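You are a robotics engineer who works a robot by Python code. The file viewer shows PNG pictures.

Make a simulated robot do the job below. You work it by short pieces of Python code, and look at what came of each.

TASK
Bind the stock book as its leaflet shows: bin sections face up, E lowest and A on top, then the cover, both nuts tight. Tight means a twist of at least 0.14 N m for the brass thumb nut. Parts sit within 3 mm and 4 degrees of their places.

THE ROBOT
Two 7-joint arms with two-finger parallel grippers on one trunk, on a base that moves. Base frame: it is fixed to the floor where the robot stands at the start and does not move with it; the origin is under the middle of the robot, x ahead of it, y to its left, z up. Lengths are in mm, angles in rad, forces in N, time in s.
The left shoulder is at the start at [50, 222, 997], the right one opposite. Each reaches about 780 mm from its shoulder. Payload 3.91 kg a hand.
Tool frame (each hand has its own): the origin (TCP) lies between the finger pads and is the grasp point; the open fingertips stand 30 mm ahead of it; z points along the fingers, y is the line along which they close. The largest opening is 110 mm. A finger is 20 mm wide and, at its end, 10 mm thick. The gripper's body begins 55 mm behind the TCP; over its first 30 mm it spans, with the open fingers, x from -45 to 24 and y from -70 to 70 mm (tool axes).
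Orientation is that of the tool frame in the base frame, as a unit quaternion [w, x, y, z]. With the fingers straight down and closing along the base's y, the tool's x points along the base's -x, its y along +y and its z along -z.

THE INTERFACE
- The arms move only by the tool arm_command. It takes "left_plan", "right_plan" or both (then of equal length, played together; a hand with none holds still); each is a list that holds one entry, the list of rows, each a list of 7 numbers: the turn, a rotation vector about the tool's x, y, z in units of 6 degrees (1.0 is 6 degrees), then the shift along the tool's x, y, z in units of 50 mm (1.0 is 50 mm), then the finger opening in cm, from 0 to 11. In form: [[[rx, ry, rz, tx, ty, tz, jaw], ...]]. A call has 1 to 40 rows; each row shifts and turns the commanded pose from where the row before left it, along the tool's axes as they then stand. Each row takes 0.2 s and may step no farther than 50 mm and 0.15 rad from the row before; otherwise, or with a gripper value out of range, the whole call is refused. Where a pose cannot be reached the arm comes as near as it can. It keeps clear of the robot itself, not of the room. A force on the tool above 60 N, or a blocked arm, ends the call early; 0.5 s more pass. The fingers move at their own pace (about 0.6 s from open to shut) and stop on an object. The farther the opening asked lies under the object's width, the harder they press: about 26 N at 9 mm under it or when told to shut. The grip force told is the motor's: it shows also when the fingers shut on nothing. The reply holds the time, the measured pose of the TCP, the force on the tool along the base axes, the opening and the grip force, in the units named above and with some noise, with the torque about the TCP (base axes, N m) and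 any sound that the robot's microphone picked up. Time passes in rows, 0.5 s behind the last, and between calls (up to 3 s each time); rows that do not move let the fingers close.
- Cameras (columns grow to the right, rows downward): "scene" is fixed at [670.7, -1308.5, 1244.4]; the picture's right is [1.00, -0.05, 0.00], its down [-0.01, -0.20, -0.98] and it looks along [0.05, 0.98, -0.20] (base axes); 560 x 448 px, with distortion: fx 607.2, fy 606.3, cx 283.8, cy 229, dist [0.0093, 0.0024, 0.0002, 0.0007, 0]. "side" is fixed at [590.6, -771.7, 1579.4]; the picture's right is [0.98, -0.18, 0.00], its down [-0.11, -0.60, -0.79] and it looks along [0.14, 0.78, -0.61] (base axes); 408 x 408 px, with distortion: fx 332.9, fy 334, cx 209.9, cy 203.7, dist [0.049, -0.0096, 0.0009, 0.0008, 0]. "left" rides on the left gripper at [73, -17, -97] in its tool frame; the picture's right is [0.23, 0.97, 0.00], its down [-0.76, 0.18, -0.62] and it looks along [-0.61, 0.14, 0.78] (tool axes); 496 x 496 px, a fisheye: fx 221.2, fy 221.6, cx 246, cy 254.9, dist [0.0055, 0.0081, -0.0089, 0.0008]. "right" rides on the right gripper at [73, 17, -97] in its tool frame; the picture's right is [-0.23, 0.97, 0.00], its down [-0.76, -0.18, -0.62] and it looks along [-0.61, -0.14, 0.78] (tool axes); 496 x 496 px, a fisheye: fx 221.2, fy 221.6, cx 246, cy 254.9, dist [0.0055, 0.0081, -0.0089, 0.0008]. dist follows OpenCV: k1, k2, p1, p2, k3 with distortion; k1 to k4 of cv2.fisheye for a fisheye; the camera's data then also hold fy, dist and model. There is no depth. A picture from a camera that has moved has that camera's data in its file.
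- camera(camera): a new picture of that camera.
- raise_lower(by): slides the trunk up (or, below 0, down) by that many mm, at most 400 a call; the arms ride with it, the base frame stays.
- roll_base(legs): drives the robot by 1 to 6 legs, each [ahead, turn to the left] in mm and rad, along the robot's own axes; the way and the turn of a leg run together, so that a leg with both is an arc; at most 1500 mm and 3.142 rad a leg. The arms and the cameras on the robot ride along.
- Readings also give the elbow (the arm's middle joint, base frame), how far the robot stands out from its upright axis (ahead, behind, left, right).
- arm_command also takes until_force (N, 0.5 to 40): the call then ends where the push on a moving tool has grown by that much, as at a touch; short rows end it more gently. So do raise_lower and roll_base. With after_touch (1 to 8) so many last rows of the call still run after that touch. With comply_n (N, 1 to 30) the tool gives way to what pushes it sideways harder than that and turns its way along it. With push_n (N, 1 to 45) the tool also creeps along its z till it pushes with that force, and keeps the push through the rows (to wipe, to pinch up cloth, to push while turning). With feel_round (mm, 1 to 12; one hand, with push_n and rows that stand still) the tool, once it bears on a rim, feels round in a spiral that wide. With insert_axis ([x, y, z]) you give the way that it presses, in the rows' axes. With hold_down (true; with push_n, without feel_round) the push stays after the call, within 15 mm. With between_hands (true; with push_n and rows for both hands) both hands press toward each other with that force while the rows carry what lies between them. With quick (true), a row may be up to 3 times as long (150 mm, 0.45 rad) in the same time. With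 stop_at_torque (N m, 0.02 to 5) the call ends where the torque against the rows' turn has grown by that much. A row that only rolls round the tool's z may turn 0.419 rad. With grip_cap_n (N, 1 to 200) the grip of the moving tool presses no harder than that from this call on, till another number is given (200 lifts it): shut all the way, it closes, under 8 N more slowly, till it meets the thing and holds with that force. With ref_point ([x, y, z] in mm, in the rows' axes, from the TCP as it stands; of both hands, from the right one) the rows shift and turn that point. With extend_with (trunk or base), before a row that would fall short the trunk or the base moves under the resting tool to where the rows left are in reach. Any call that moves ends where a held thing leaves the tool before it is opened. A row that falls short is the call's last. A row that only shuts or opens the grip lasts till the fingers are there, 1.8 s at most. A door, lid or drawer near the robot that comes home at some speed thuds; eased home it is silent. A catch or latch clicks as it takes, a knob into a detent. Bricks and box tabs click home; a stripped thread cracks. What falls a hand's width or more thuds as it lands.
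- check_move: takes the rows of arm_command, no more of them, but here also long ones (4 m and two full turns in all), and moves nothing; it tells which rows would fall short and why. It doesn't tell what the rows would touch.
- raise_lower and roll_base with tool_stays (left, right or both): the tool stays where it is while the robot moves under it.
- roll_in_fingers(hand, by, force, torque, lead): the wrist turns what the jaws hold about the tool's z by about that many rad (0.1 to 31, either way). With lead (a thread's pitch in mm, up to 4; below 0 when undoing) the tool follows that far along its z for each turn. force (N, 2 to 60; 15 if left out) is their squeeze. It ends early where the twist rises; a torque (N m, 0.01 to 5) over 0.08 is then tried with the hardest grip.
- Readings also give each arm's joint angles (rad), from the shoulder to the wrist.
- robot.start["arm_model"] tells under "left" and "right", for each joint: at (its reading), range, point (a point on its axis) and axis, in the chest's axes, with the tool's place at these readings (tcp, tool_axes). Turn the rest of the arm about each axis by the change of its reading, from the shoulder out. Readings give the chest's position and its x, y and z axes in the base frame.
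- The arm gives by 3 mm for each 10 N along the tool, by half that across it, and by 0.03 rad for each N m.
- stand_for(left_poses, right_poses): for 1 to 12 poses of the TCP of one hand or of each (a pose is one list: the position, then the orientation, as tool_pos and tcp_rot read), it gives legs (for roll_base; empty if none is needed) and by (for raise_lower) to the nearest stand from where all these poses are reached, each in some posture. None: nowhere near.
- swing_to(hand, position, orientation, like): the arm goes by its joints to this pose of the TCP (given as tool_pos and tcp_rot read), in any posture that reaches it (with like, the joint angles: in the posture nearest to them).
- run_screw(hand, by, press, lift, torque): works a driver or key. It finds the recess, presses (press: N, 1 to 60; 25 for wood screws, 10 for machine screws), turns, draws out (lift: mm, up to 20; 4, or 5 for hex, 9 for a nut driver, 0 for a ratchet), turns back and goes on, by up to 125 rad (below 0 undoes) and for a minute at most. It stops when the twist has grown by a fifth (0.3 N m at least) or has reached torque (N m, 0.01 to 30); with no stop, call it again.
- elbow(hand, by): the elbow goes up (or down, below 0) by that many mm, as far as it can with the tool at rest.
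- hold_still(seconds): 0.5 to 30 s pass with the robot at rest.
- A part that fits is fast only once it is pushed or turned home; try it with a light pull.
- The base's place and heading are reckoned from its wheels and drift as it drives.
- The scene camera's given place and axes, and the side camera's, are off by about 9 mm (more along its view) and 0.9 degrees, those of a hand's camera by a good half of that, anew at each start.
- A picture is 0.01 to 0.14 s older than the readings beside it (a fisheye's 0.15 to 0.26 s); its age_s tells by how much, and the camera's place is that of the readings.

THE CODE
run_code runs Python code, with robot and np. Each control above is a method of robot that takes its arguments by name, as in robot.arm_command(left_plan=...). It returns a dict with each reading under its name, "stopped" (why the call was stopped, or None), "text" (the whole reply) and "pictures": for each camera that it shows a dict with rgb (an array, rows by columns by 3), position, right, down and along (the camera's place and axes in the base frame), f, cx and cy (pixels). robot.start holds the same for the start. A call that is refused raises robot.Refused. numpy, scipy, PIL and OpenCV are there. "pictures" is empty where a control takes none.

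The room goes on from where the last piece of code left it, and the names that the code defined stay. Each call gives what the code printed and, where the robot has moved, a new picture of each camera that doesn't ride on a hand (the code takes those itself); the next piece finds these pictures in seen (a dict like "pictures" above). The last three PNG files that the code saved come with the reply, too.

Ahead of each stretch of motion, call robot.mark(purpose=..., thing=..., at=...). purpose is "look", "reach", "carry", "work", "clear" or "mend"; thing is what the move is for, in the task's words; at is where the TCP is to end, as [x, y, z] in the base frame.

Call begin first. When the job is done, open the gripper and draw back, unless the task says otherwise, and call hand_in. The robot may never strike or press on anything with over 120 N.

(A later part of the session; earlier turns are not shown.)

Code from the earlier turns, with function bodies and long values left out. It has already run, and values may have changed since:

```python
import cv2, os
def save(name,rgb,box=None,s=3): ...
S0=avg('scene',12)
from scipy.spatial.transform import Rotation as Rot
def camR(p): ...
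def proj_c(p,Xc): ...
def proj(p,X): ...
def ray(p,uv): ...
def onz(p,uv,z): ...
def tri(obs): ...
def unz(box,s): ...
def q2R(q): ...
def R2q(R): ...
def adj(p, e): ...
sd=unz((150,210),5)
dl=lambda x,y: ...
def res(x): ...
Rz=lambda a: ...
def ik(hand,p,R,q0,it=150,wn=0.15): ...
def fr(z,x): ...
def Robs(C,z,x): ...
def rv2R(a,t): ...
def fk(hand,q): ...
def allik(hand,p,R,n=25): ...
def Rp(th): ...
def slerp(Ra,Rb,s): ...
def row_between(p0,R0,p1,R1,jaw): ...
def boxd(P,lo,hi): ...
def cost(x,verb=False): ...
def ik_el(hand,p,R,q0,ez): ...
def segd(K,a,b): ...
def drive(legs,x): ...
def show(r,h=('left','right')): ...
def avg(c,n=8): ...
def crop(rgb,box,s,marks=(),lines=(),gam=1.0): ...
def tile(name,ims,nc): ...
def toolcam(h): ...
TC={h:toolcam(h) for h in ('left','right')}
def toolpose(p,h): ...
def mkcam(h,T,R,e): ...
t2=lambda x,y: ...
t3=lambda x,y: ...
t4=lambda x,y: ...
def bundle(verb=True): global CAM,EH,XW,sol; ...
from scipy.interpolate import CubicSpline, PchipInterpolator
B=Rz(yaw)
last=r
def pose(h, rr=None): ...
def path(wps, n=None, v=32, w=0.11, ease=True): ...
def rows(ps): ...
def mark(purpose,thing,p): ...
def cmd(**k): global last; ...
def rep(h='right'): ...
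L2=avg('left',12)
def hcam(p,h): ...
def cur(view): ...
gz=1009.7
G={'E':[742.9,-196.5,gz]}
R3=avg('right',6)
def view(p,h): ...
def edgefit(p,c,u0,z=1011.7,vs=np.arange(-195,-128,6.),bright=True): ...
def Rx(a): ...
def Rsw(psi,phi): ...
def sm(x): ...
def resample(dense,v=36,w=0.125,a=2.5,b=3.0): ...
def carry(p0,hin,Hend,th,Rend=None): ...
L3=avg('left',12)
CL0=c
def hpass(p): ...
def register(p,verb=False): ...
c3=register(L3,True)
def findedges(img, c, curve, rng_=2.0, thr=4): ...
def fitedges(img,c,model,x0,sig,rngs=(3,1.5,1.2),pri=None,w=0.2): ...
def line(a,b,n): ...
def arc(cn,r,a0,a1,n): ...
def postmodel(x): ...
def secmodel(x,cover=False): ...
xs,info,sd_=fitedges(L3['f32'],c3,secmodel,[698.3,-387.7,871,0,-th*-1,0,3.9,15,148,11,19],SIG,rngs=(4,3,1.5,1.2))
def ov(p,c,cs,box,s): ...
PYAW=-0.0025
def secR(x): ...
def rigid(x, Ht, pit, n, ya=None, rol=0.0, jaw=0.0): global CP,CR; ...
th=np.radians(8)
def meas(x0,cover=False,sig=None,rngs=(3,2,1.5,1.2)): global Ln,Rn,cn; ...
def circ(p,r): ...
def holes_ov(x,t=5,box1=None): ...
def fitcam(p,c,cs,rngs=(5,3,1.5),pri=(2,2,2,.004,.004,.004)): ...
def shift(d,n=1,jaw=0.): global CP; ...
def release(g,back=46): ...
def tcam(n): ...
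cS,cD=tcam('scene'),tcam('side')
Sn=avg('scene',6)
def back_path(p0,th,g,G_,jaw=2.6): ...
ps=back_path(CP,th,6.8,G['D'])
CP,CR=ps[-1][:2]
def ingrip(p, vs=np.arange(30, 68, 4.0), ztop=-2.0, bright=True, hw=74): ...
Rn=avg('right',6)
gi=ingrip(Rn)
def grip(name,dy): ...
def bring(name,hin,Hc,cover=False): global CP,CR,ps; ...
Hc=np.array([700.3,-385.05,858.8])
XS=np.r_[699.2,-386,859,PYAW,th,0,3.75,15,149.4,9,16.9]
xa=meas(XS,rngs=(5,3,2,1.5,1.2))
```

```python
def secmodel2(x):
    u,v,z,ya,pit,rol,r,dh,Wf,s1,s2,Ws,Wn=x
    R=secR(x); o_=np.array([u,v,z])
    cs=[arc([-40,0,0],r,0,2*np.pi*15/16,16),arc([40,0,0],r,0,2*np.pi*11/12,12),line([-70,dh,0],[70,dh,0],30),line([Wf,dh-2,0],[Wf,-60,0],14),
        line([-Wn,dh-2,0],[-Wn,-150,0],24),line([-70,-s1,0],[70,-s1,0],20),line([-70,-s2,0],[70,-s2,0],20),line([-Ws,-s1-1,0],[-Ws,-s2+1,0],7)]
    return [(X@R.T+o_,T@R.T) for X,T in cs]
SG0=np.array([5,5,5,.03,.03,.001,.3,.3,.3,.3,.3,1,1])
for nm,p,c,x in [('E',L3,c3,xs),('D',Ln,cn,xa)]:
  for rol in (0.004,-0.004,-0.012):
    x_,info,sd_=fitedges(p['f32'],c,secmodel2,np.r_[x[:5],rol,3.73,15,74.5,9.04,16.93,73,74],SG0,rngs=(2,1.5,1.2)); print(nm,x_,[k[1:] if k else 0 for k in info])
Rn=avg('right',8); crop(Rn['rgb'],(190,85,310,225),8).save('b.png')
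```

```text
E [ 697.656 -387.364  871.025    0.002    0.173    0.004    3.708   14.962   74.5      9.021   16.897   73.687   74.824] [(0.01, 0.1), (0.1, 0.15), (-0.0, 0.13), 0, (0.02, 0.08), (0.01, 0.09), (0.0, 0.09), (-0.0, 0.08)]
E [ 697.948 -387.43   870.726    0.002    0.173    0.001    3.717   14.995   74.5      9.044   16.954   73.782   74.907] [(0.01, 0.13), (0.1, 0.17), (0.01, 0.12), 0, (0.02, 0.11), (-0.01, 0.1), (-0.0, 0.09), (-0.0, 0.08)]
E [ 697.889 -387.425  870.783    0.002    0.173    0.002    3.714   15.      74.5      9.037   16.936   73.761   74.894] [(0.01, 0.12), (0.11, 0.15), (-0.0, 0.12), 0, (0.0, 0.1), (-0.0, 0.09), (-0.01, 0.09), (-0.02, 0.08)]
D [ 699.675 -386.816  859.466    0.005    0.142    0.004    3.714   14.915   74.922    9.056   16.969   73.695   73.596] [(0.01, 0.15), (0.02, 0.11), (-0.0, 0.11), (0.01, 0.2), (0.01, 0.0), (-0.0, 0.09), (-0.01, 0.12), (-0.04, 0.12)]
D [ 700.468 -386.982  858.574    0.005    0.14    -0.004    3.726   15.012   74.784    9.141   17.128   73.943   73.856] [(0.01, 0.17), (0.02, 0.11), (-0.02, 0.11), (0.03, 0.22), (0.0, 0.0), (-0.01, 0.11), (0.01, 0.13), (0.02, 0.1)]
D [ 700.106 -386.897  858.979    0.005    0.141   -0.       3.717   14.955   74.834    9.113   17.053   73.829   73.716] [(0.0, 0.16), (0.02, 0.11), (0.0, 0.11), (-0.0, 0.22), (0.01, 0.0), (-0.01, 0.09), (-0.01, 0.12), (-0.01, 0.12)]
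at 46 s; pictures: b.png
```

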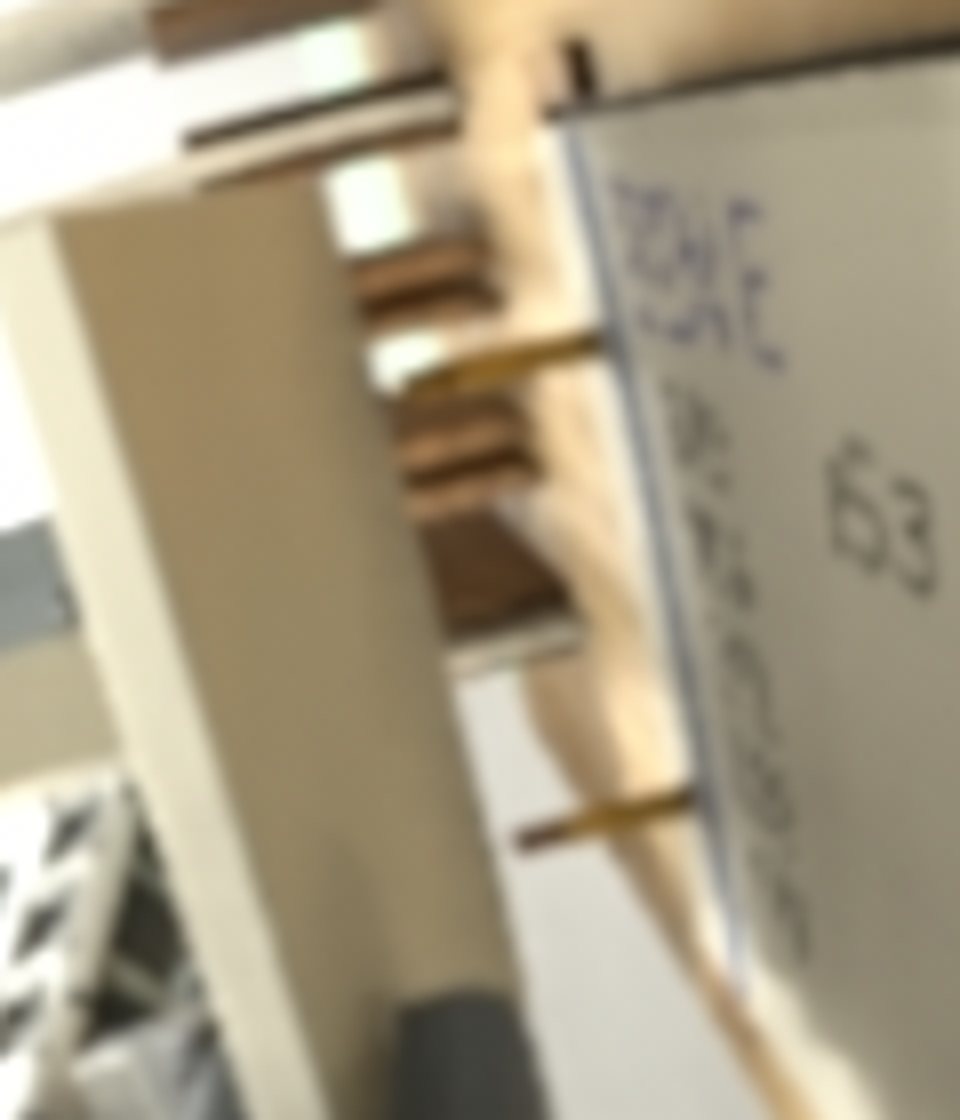

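```python
SG1=np.array([5,5,5,.03,.01,.003,.1,.05,.15,.04,.05,.08,1.5]); DIM=[3.72,14.97,74.8,9.06,16.97,73.72,74.]
def meas2(x6,rngs=(4,2.5,1.5,1.2)):
    global Ln,cn,Rn
    Ln=avg('left',10); cn=register(Ln); x0=np.r_[x6[:4],th,0,DIM]
    x,info,sd_=fitedges(Ln['f32'],cn,secmodel2,x0,SG1,rngs=rngs); print(x[:6],x[6:],[k[1:] if k else 0 for k in info])
    Rn=avg('right',6)
    im=holes_ov(x)+[crop(Rn['rgb'],(222,120,292,200),4.9),ov(Ln,cn,secmodel2(x),(25,90,215,245),2.06)]
    tile('a.png',im,2); return x
xa,_,_=fitedges(Ln['f32'],cn,secmodel2,np.r_[xa[:4],th,0,DIM],SG1,rngs=(2,1.5,1.2)); print(xa)
HT=np.array([699.1,-386.1,855.9])
def trim(x,Ht,n=2):
    x=x.copy(); return rigid(x,Ht,x[4],n,rol=x[5])
rw=trim(xa,HT); mark('carry','bin section D',CP); cmd(right_plan=[rw]); rep()
xb=meas2(np.r_[HT,PYAW])
```

```text
[ 699.872 -386.881  859.249    0.005    0.141    0.001    3.706   14.966   74.836    9.062   16.976   73.74    73.615]
t 47.1 stop None right [ 696.178 -566.496  880.8  ] z [0.0115, 0.9897, -0.1429] x [0.9999, -0.0112, 0.0025] F [ 0.621 -0.71  -0.7  ] M [-0.107 -0.009  0.02 ] gap 4.8 26.3 
   q [1.232, 1.347, -1.801, 1.243, -0.075, 1.613, -0.569] el [ 457.884 -700.125 1056.8  ] chest z 1090.0 
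reg 15 [ 0.224 -0.178  0.04  -0.231  0.161 -0.189] 0.2197710907875566
[ 699.891 -386.499  857.245   -0.004    0.138   -0.001] [ 3.674 14.937 74.819  9.062 16.97  73.729 74.914] [(0.02, 0.13), (0.0, 0.08), (0.02, 0.12), (0.0, 0.25), (0.06, 0.12), (-0.0, 0.09), (-0.0, 0.12), (-0.01, 0.08)]
at 47 s; pictures: scene, side, a.png
```

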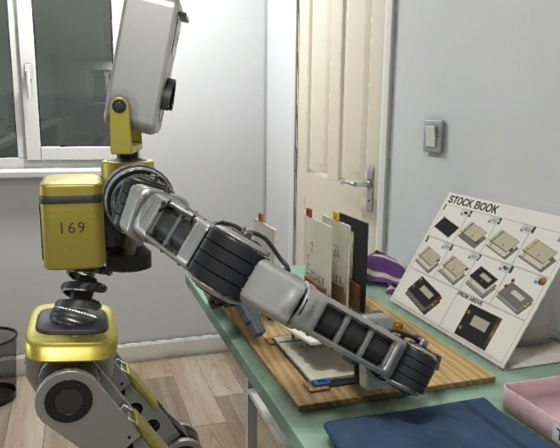

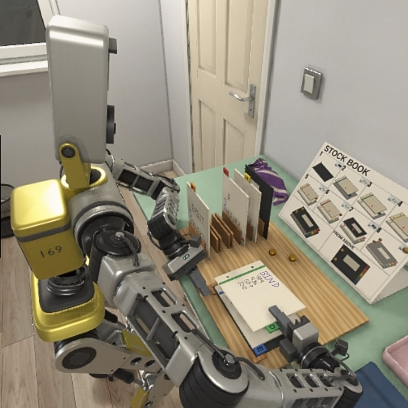

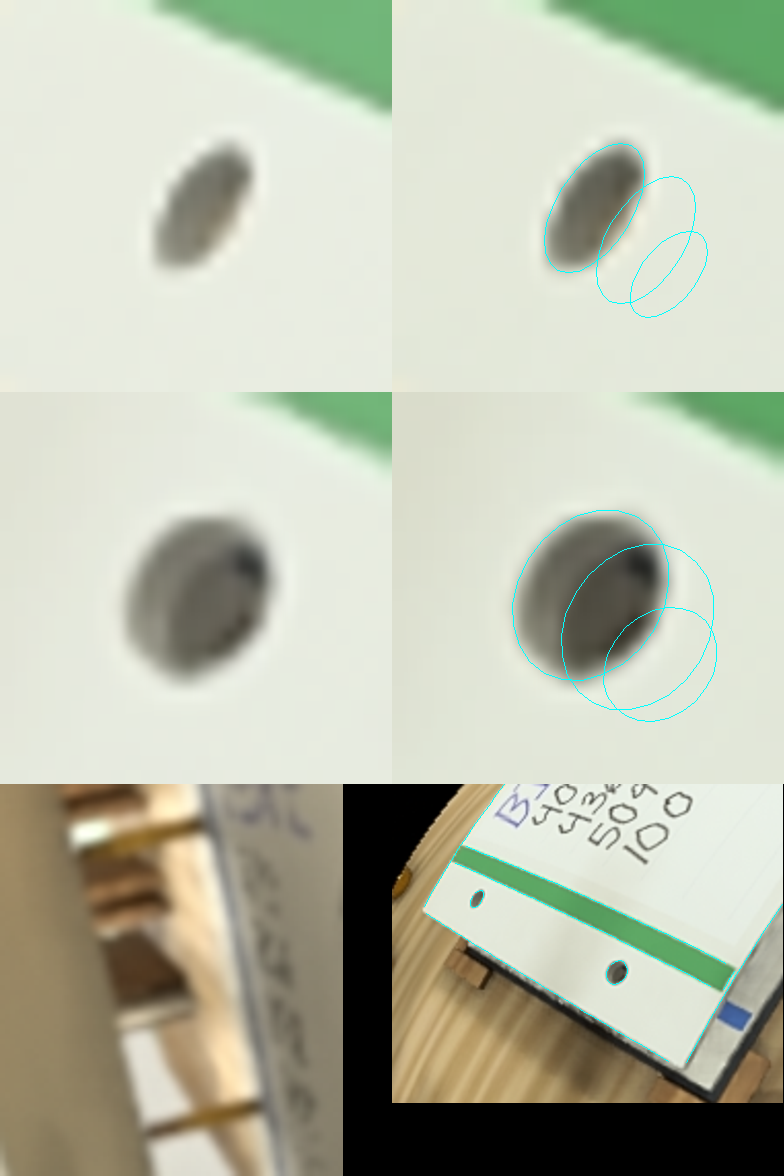

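```python
def insert(name,x,zend=844.3,tgt=None):
    tgt=HT if tgt is None else tgt
    d=tgt-x[:3]; dz1=-max(0.2,min(1.2,x[2]-856.3))
    rw=shift([d[0],d[1]+0.1,dz1],1)+shift([0,0,-1.5],1)+shift([0,-0.4,zend-x[2]-dz1+1.5],4)
    mark('carry',name,CP); cmd(right_plan=[rw],until_force=2.5); rep()
insert('bin section D',xb)
xc=meas2(np.r_[HT[:2],845.5,PYAW],rngs=(5,3,2,1.2))
```

```text
t 48.5 stop stopped in row 4 (right hand): the force on the tool changed by as much as was asked; the commanded pose now lies on the row's line, as far along as the tool got right [ 696.292 -567.157  877.1  ] z [0.0084, 0.991, -0.1338] x [1.0, -0.0088, -0.0021] F [-0.717  0.739  1.1  ] M [0.002 0.041 0.02 ] gap 4.8 25.6 
   q [1.216, 1.339, -1.801, 1.232, -0.065, 1.618, -0.581] el [ 454.772 -699.707 1055.2  ] chest z 1090.0 
reg 16 [ 0.313  0.047 -0.08  -0.127  0.034 -0.341] 0.8747063918333092
[ 698.137 -385.386  854.497   -0.007    0.13     0.006] [ 3.694 15.171 74.885  9.066 16.961 73.714 74.99 ] [(-0.09, 0.14), (0.09, 0.07), (0.0, 0.16), (0.03, 0.17), (-0.01, 0.09), (0.0, 0.07), (0.01, 0.12), (0.06, 0.15)]
at 48 s; pictures: scene, side, a.png
```

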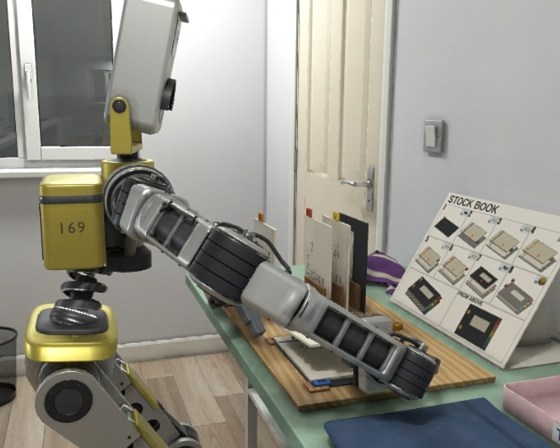

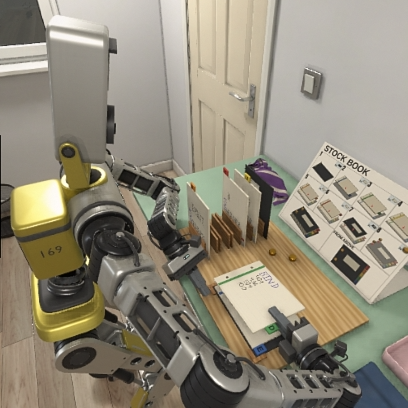

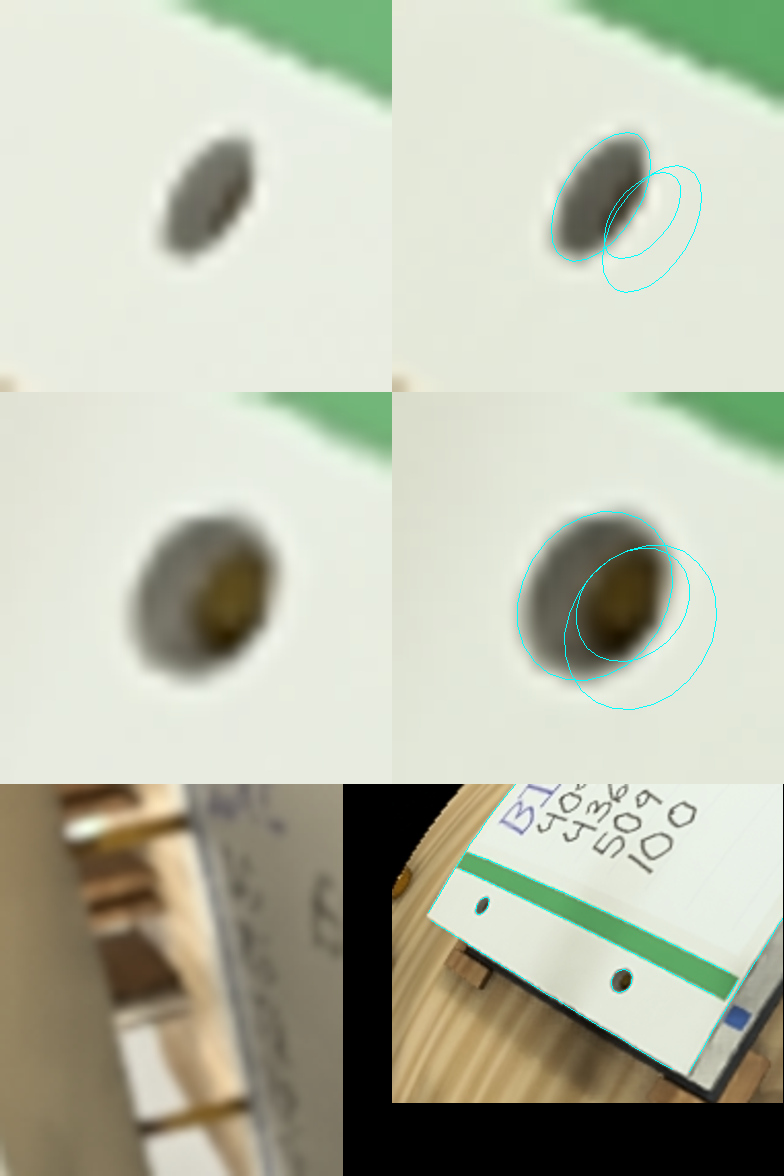

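```python
CP=CP+[0,0.3,8.5]
rw=shift([0.9,-0.6,0],2)+shift([0,0,0],1)+shift([0,0,-2],2)+shift([0,-0.3,-7],4)
mark('carry','bin section D',CP); cmd(right_plan=[rw],until_force=2.5); rep()
xc=meas2(np.r_[HT[:2],854 if last['stopped'] else 845,PYAW],rngs=(5,3,2,1.2))
```

```text
t 50.6 stop None right [ 697.011 -566.852  868.4  ] z [0.0087, 0.9897, -0.1429] x [1.0, -0.0085, 0.0023] F [-0.211 -0.354 -1.6  ] M [-0.082  0.004  0.   ] gap 4.8 26.2 
   q [1.201, 1.323, -1.805, 1.211, -0.068, 1.616, -0.604] el [ 459.906 -694.468 1050.7  ] chest z 1090.0 
reg 15 [ 0.337 -0.031  0.043 -0.054  0.059 -0.206] 0.23349883318732131
[ 699.245 -386.669  844.704   -0.006    0.139   -0.001] [ 3.861 14.994 74.837  9.056 16.955 73.722 74.97 ] [(-0.04, 0.21), (-0.11, 0.45), (0.04, 0.33), (0.02, 0.23), (0.0, 0.14), (0.01, 0.11), (0.0, 0.09), (-0.03, 0.12)]
at 51 s; pictures: scene, side, a.png
```

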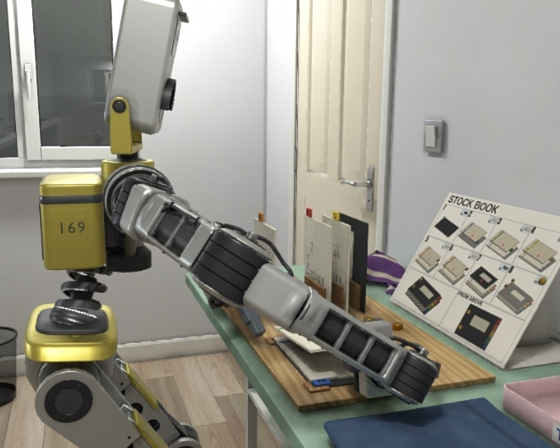

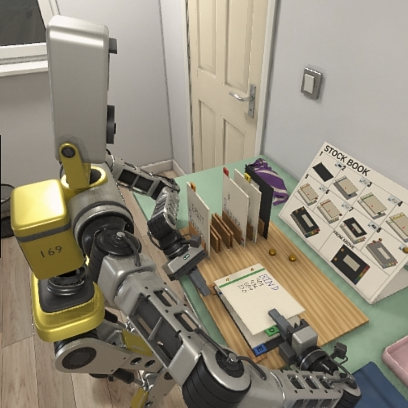

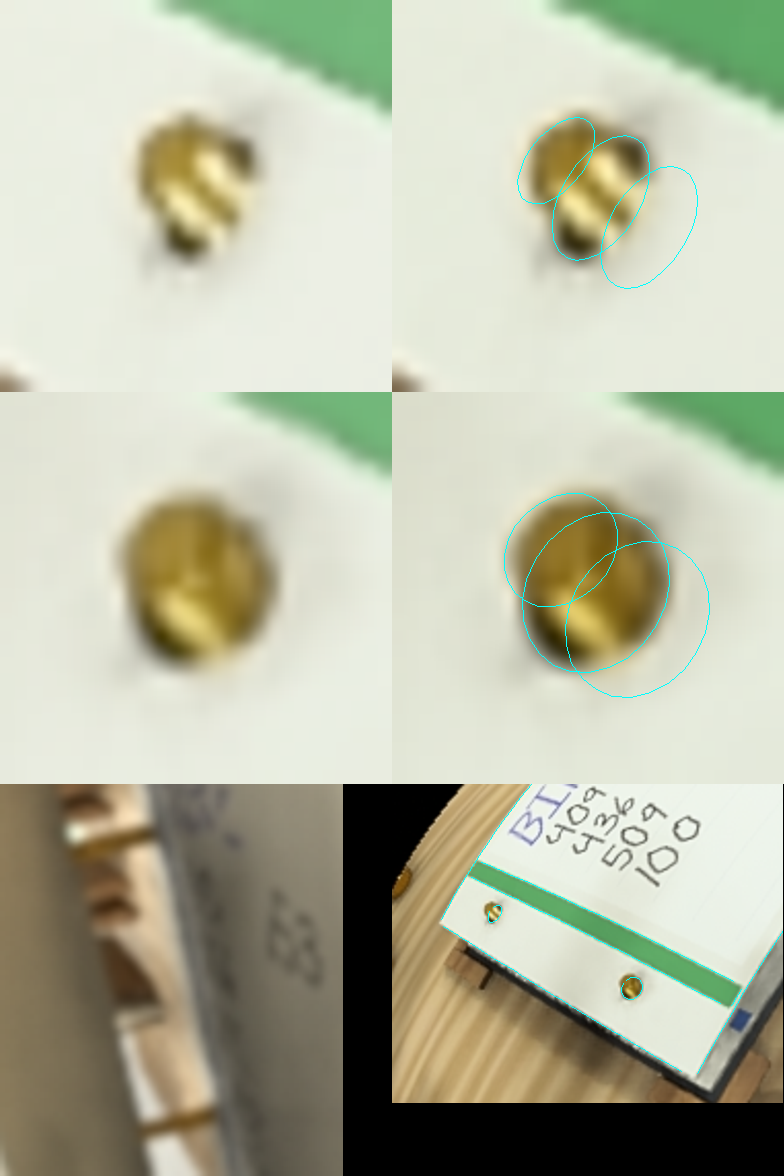

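```python
HT=np.array([699.2,-386.3,855.9])
def release(name,g,back=41,rise=8):
    rw=[]
    for j in np.linspace(0.5,g,6)[1:]: rw+=shift([0,-0.2,0],1,j)
    c=0
    for d in np.array([.16,.28,.32,.24]): c+=d; rw+=shift([0,-d*back,d*rise],1,g+0.2*rise*c)
    t=robot.check_move(right_plan=[rw])['text']; assert t.startswith('every'),t
    mark('clear',name,CP); cmd(right_plan=[rw]); rep(); return g+0.2*rise
def flat(z):
    global Ln,cn
    Ln=avg('left',6); cn=register(Ln)
    x,info,sd_=fitedges(Ln['f32'],cn,lambda x:secmodel2(x)[2:],np.r_[699.2,-387,z,0,0,0,DIM],np.r_[2,2,1,.02,.01,.002,SG1[6:]],rngs=(3,2,1.2)); print('lying',x[:6]); crop(Ln['rgb'],(30,20,350,280),3).save('b.png'); return x
def fetch(name,key,g):
    global CP,CR,Rn,gi
    ps=back_path(CP,th,g,G[key]); t=robot.check_move(right_plan=[rows(ps)])['text']; assert t.startswith('every'),t
    mark('reach',name,G[key]); cmd(right_plan=[rows(ps)]); rep(); CP,CR=ps[-1][:2]
    Rn=avg('right',6); save('a.png',Rn['rgb'],None,2)
g=release('bin section D',5.8)
xf=flat(824.5)
G['C']=[826.8,-196.8,gz]
if abs(xf[4])<0.02 and abs(xf[2]-824)<2.5:
    fetch('bin section C','C',g); gi=ingrip(Rn)
```

```text
t 52.8 stop None right [ 696.016 -609.588  877.   ] z [0.0113, 0.9901, -0.1397] x [0.9999, -0.0114, 0.0001] F [ 0.163 -0.154  0.   ] M [0.003 0.01  0.02 ] gap 74.3 0.1 
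   q [1.189, 1.293, -1.784, 1.021, -0.065, 1.78, -0.6] el [ 467.353 -691.598 1047.9  ] chest z 1090.0 
reg 15 [ 0.243 -0.058  0.096 -0.014  0.044 -0.198] 0.20753385349939193
lying [ 698.61  -387.733  823.94    -0.005   -0.005    0.002]
t 57.7 stop None right [ 825.339 -197.164 1010.4  ] z [0.0004, 0.0028, -1.0] x [-0.0006, 1.0, 0.0028] F [-0.191  0.058  0.1  ] M [ 0.01  -0.003  0.   ] gap 26.3 0.0 
   q [1.97, 0.119, -1.82, 1.21, -1.129, 1.534, -0.559] el [ 656.301 -431.822 1203.6  ] chest z 1090.3 
{'y': 3.057, 'slope': 0.007, 'w': 4.9, 'x': 6.3, 'rms': 0.056}
at 58 s; pictures: scene, side, b.png, a.png
```

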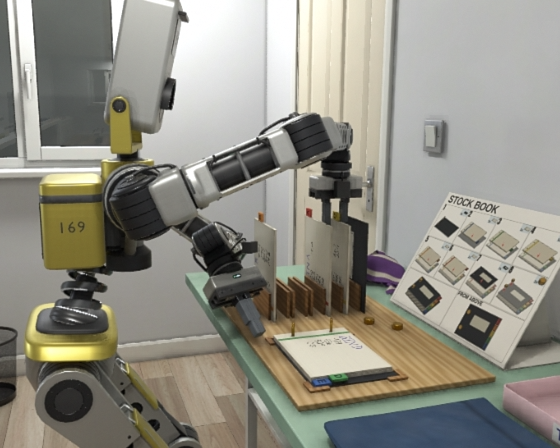

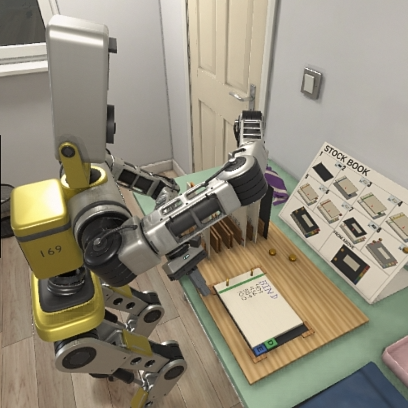

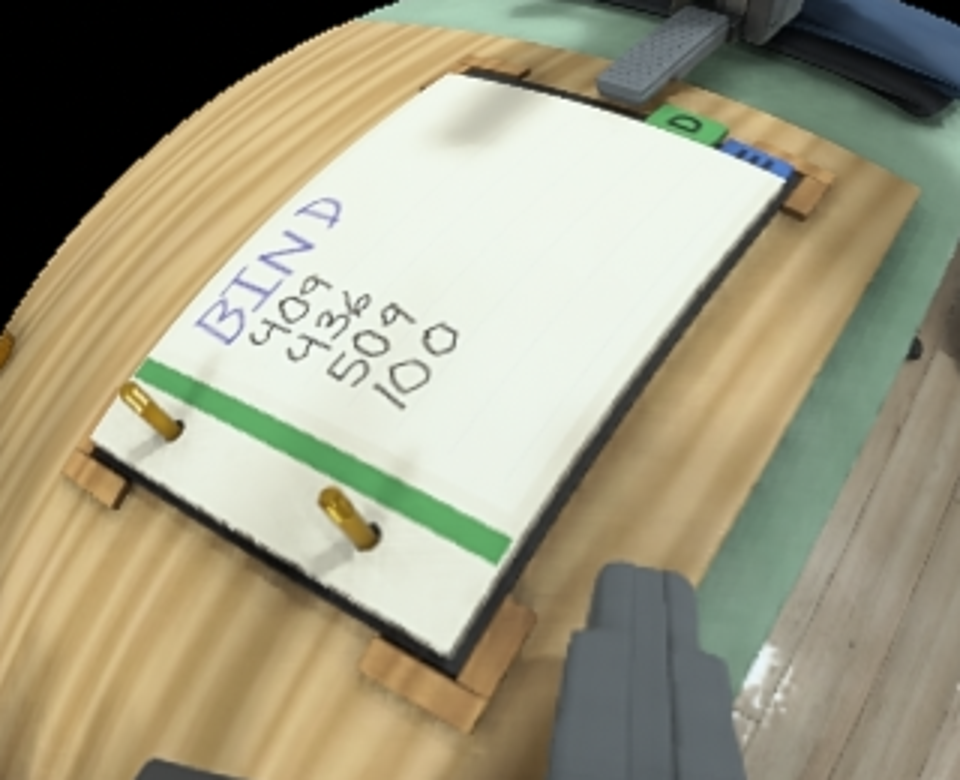

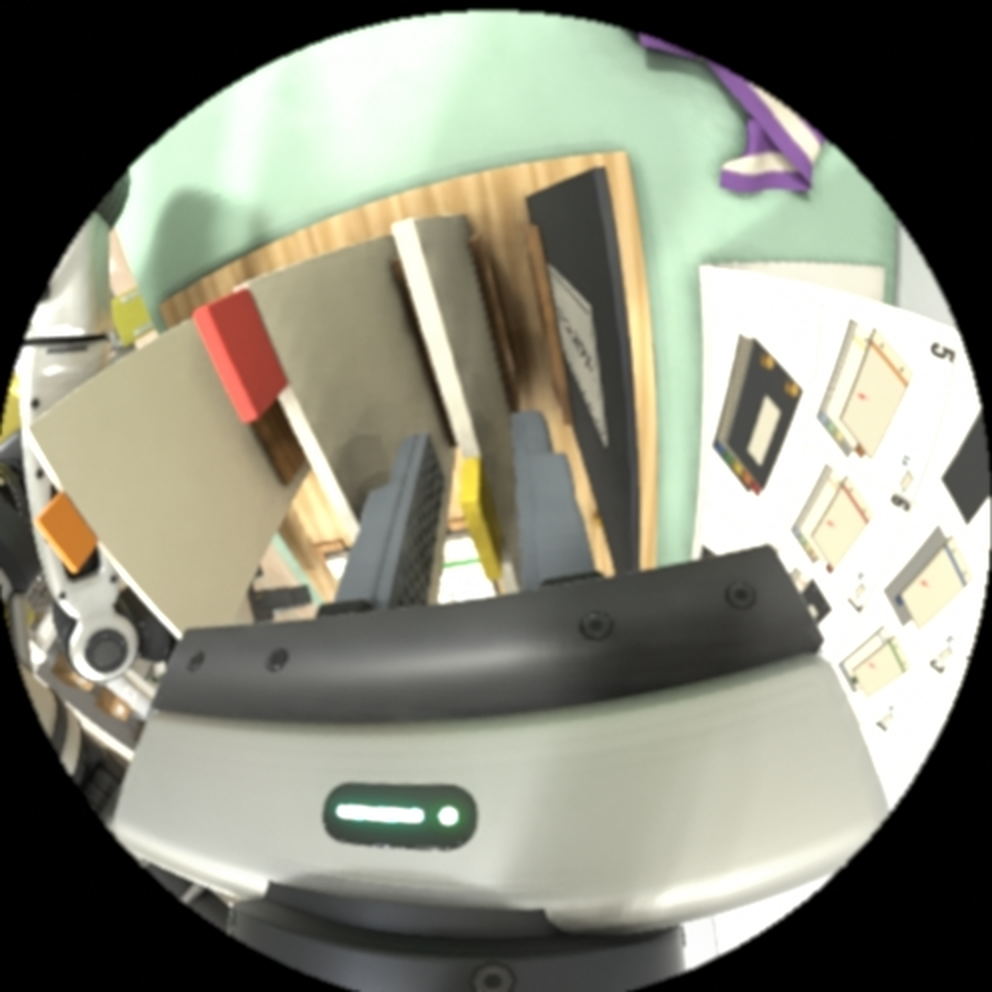

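```python
ctR=adj(TC['right'],EH['right'])
def endprof(p,y,ztop=-2.):
    xx=np.arange(70,82,.5); uv=proj(ctR,np.c_[xx,np.full_like(xx,y),np.full_like(xx,ztop)]).astype(np.float32)
    I=cv2.remap(p['f32'][...,2].copy(),uv[:,0][None],uv[:,1][None],cv2.INTER_CUBIC)[0]; print(dict(zip(xx.tolist(),I.round().tolist())))
    return xx[np.gradient(I).argmin()]
xe=endprof(Rn,gi['y']+gi['slope']*74)-74; print(xe)
assert abs(xe-0.7)<1.3
grip('bin section C',2.4)
assert 3.5<last['right_finger_gap']<5.5
Hc=np.array([699.8,-384.5,858.3])
def bring(name,hin,Hc,ya=-0.009):
    global CP,CR,ps
    Rend=Rz(ya)@Rp(th)
    ps=carry(CP,hin,np.array(Hc),th,Rend); t=robot.check_move(right_plan=[rows(ps)])['text']; print(len(ps),t)
    assert t.startswith('every')
    mark('carry',name,ps[-1][0]); cmd(right_plan=[rows(ps)]); rep(); CP,CR=ps[-1][:2]
bring('bin section C',[xe,0,183.5],Hc)
xa=meas2(np.r_[699.2,-386.3,858.5,PYAW],rngs=(5,3,2,1.2))
```

```text
{70.0: 243.0, 70.5: 244.0, 71.0: 244.0, 71.5: 245.0, 72.0: 246.0, 72.5: 248.0, 73.0: 249.0, 73.5: 247.0, 74.0: 239.0, 74.5: 211.0, 75.0: 170.0, 75.5: 156.0, 76.0: 154.0, 76.5: 155.0, 77.0: 158.0, 77.5: 160.0, 78.0: 163.0, 78.5: 166.0, 79.0: 168.0, 79.5: 173.0, 80.0: 177.0, 80.5: 164.0, 81.0: 163.0, 81.5: 178.0}
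0.5
t 58.5 stop None right [ 827.16  -196.669 1010.5  ] z [0.0004, 0.0028, -1.0] x [-0.0006, 1.0, 0.0028] F [0.91  0.247 0.3  ] M [ 0.016 -0.015 -0.04 ] gap 5.0 26.0 
   q [1.967, 0.113, -1.822, 1.196, -1.131, 1.536, -0.565] el [ 659.655 -430.746 1202.8  ] chest z 1090.3 
27 every row is in reach
t 64.2 stop None right [ 695.305 -566.964  883.7  ] z [0.004, 0.9903, -0.1391] x [1.0, -0.0047, -0.0045] F [ 0.316  0.009 -1.4  ] M [-0.07   0.011  0.   ] gap 5.0 26.0 
   q [1.503, 1.323, -2.155, 1.243, 0.012, 1.618, -0.628] el [ 464.154 -697.004 1071.   ] chest z 1089.7 
reg 15 [ 0.08  -0.205  0.222 -0.469  0.234 -0.474] 0.22239553594208702
[ 697.654 -385.448  859.574    0.002    0.137    0.003] [ 3.72  15.004 74.911  9.056 17.019 74.978 74.982] [(-0.01, 0.13), (0.01, 0.12), (0.02, 0.38), (0.01, 0.12), (0.0, 0.06), (0.0, 0.1), (-0.01, 0.12), (-0.01, 0.1)]
at 64 s; pictures: scene, side, a.png
```

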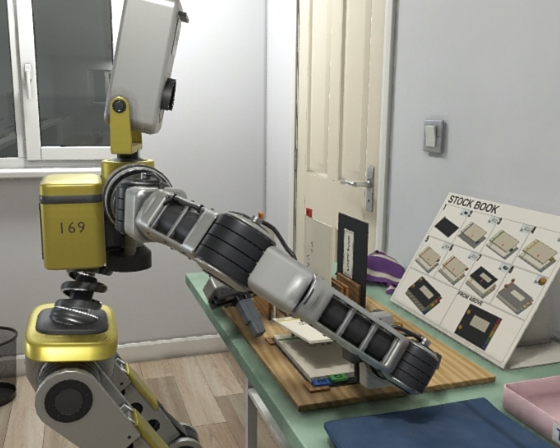

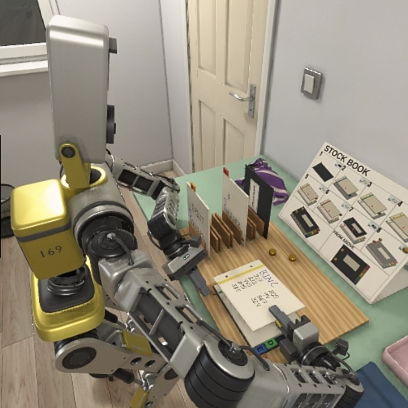

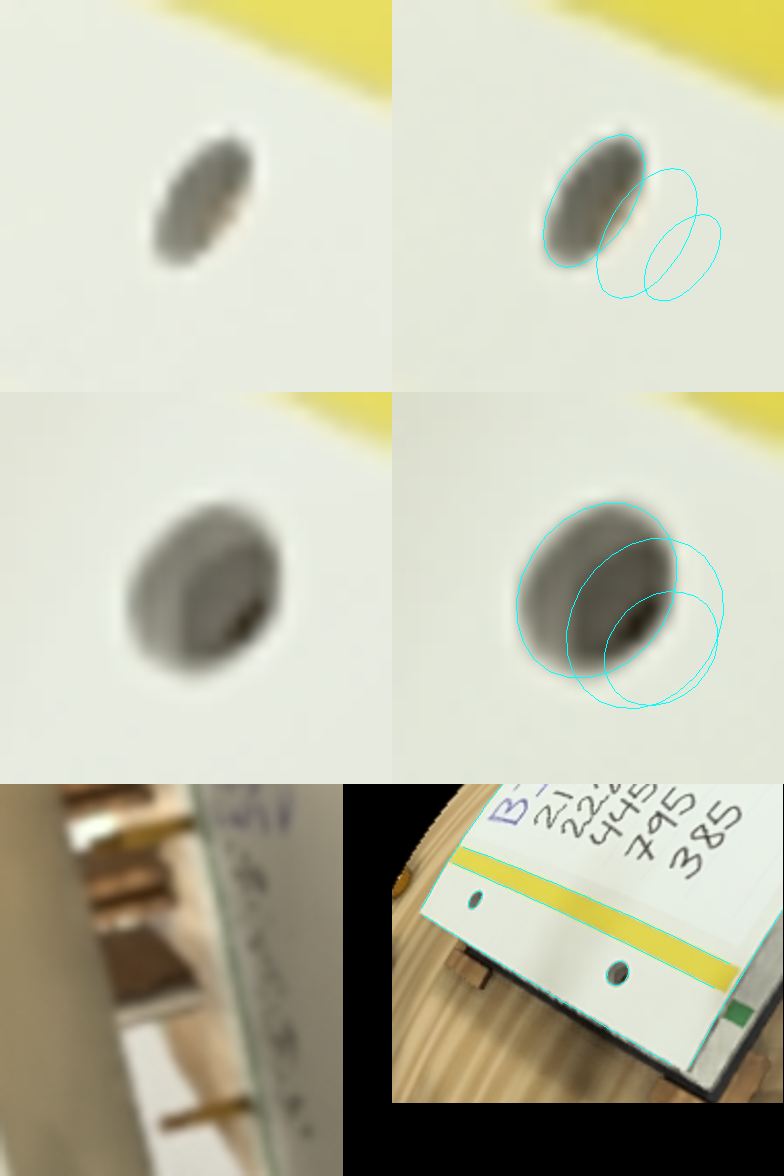

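```python
HT=np.array([699.2,-386.3,855.4])
rw=trim(xa,HT); mark('carry','bin section C',CP); cmd(right_plan=[rw]); rep()
xb=meas2(np.r_[HT,PYAW])
```

```text
t 64.8 stop None right [ 698.474 -568.234  879.1  ] z [0.0144, 0.9905, -0.1364] x [0.9999, -0.0148, -0.002] F [-0.267  0.499 -1.3  ] M [-0.104  0.     0.01 ] gap 5.0 26.1 
   q [1.484, 1.311, -2.155, 1.225, 0.03, 1.62, -0.648] el [ 465.679 -696.106 1073.   ] chest z 1089.7 
reg 16 [ 0.303  0.223  0.086 -0.193 -0.024 -0.435] 0.7108438486257712
[ 698.976 -385.066  856.585   -0.01     0.135    0.003] [ 3.643 14.999 74.835  9.051 16.97  74.674 74.778] [(0.01, 0.14), (0.09, 0.17), (-0.0, 0.29), (0.02, 0.11), (0.02, 0.1), (0.01, 0.12), (0.01, 0.11), (-0.01, 0.13)]
at 65 s; pictures: scene, side, a.png
```

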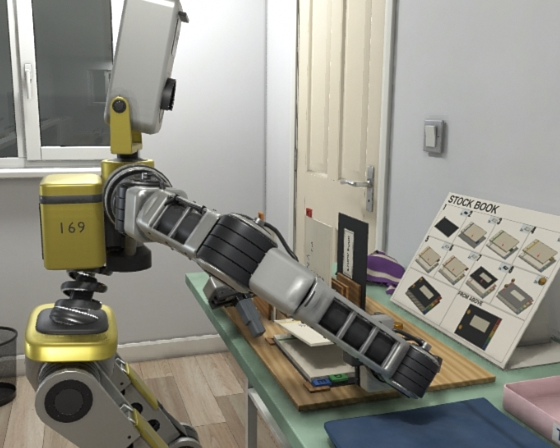

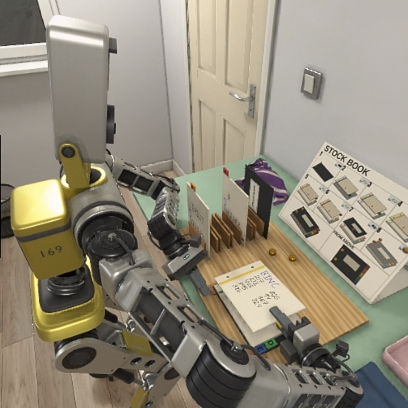

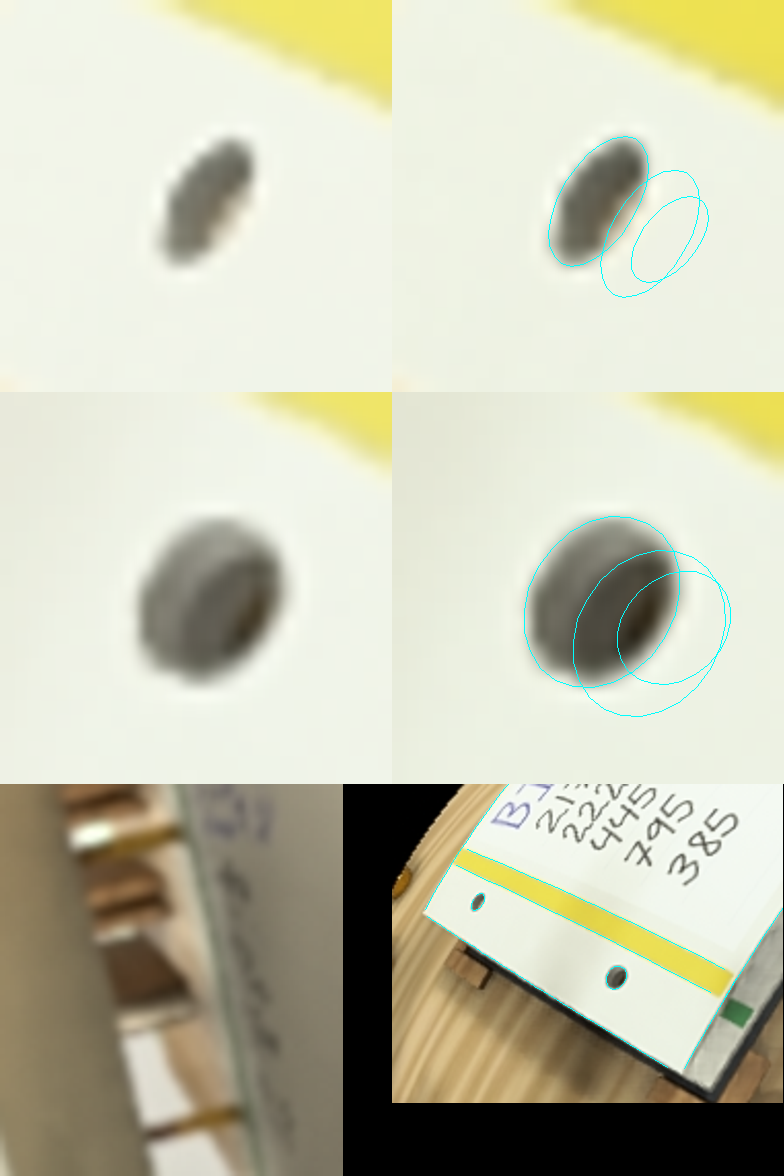

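```python
def insert(name,x,zend=844.5,ya=None,tv=-386.3,tu=699.2,zc=855.6):
    global CP,CR
    ya=(x[3]+PYAW)/2 if ya is None else ya
    z1=min(x[2]-0.2,zc); rw=rigid(x,[tu,tv,z1],x[4],2,ya=ya,rol=x[5]); C1_=CP.copy(); r1=pose('right')[0][2]
    rw+=shift([0,0,-2],2)+shift([0,-0.3,zend-z1+2],4)
    mark('carry',name,CP); cmd(right_plan=[rw],until_force=2.5); rep()
    if last['stopped']: CP=C1_+[0,0,min(0,pose('right')[0][2]-r1+(x[2]-z1))]
insert('bin section C',xb)
xc=meas2(np.r_[HT[:2],854 if last['stopped'] else 845,PYAW],rngs=(5,3,2,1.2))
```

```text
t 66.8 stop None right [ 699.077 -568.311  867.4  ] z [0.0086, 0.9904, -0.1378] x [1.0, -0.009, -0.0026] F [ 0.   0.  -1.9] M [-0.136 -0.001 -0.03 ] gap 5.0 25.5 
   q [1.445, 1.283, -2.155, 1.19, 0.045, 1.628, -0.681] el [ 471.2   -693.386 1066.   ] chest z 1089.7 
reg 15 [ 0.177 -0.024  0.209 -0.172  0.164 -0.311] 0.23755638677880658
[ 699.617 -386.167  846.937   -0.006    0.128    0.001] [ 3.76  15.021 74.777  9.041 16.954 74.686 74.641] [(-0.05, 0.23), (0.05, 0.46), (0.58, 0.48), (-0.01, 0.14), (-0.0, 0.2), (0.04, 0.12), (-0.0, 0.12), (-0.03, 0.04)]
at 67 s; pictures: scene, side, a.png
```

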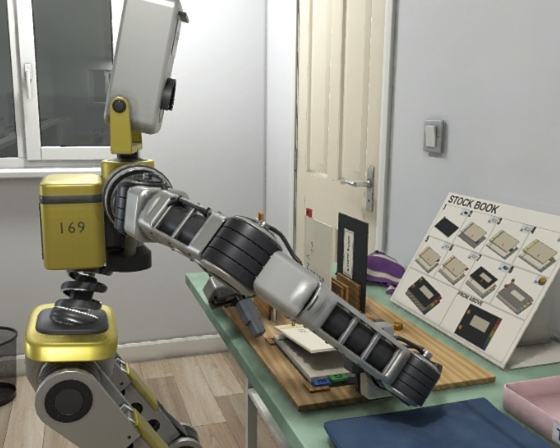

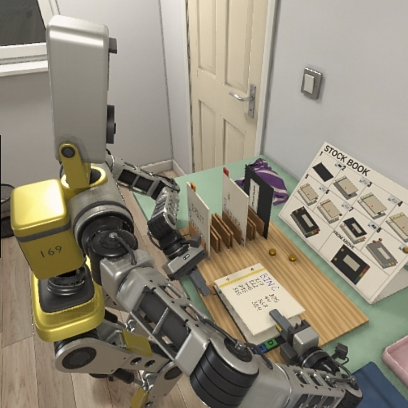

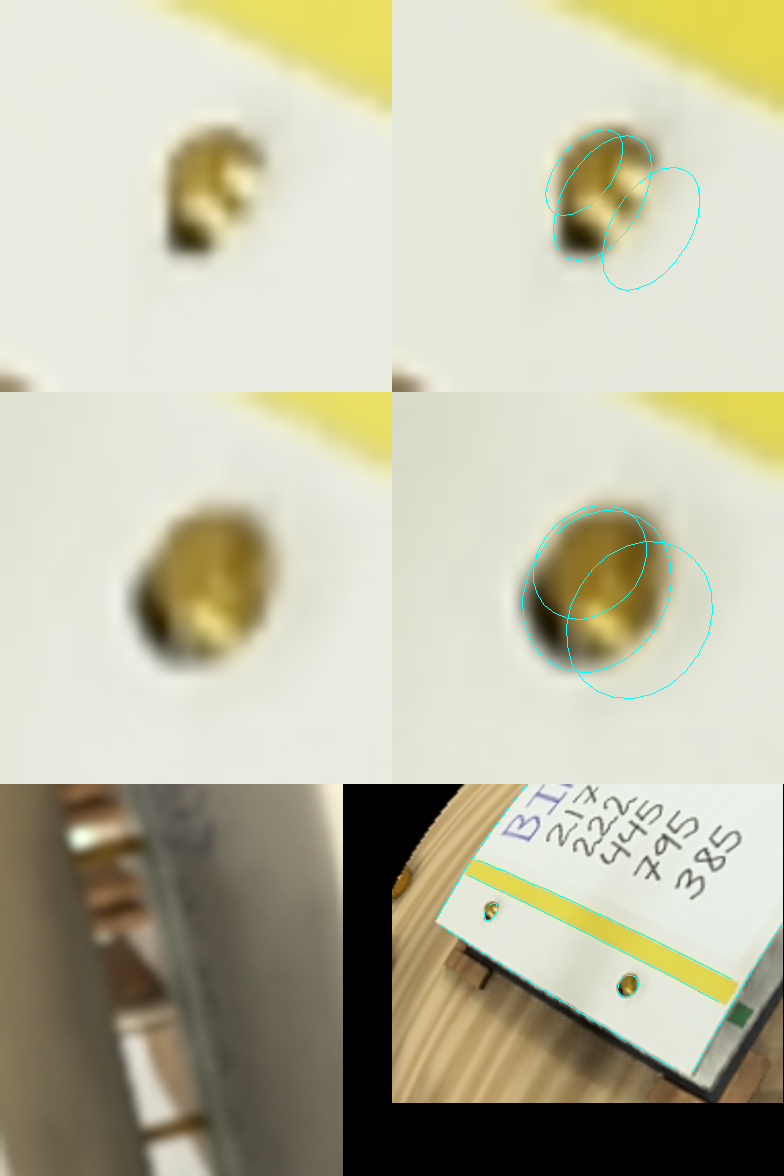

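```python
g=release('bin section C',4.6,back=57,rise=13)
xf=flat(829.3)
G['B']=[660.3,-196.4,gz]
if abs(xf[4])<0.02 and abs(xf[2]-829)<2.5:
    fetch('bin section B','B',g); gi=ingrip(Rn,vs=np.arange(52,71,2.)); xe=endprof(Rn,gi['y']+gi['slope']*74)-74; print(xe); rep('left')
```

```text
t 70.1 stop None right [ 698.725 -626.911  881.4  ] z [0.01, 0.9904, -0.138] x [0.9999, -0.0103, -0.0011] F [-0.067  0.125  0.4  ] M [ 0.019 -0.006  0.   ] gap 71.6 0.0 
   q [1.396, 1.236, -2.124, 0.908, 0.063, 1.862, -0.675] el [ 484.961 -690.019 1061.1  ] chest z 1089.7 
reg 15 [ 0.278 -0.1    0.186 -0.46  -0.054 -0.447] 0.24212698205545893
lying [ 698.134 -387.457  829.967   -0.005   -0.003   -0.001]
t 75.2 stop None right [ 659.579 -196.423 1010.4  ] z [0.0, 0.0, -1.0] x [0.0022, 1.0, 0.0] F [-0.009  0.316 -0.4  ] M [ 0.012  0.007 -0.02 ] gap 26.4 0.1 
   q [2.208, 0.265, -1.824, 1.92, -1.004, 1.325, -0.089] el [ 618.061 -477.52  1258.1  ] chest z 1089.5 
{'y': 1.488, 'slope': 0.005, 'w': 4.8, 'x': -0.4, 'rms': 0.02}
{70.0: 227.0, 70.5: 228.0, 71.0: 228.0, 71.5: 229.0, 72.0: 229.0, 72.5: 229.0, 73.0: 218.0, 73.5: 164.0, 74.0: 97.0, 74.5: 74.0, 75.0: 74.0, 75.5: 74.0, 76.0: 74.0, 76.5: 74.0, 77.0: 74.0, 77.5: 74.0, 78.0: 74.0, 78.5: 75.0, 79.0: 76.0, 79.5: 78.0, 80.0: 71.0, 80.5: 61.0, 81.0: 68.0, 81.5: 80.0}
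-0.5
t 75.2 stop None left [ 580.301 -380.464  860.9  ] z [0.2814, -0.6567, -0.6997] x [0.1823, -0.6793, 0.7109] F [ 1.12  -0.443  0.4  ] M [-0.012 -0.007 -0.02 ] gap 0.0 20.1 
   q [0.922, -0.023, -1.536, 2.068, -2.716, 1.342, 0.703] el [627.648   1.243 907.4  ] chest z 1089.5
at 75 s; pictures: scene, side, b.png, a.png
```

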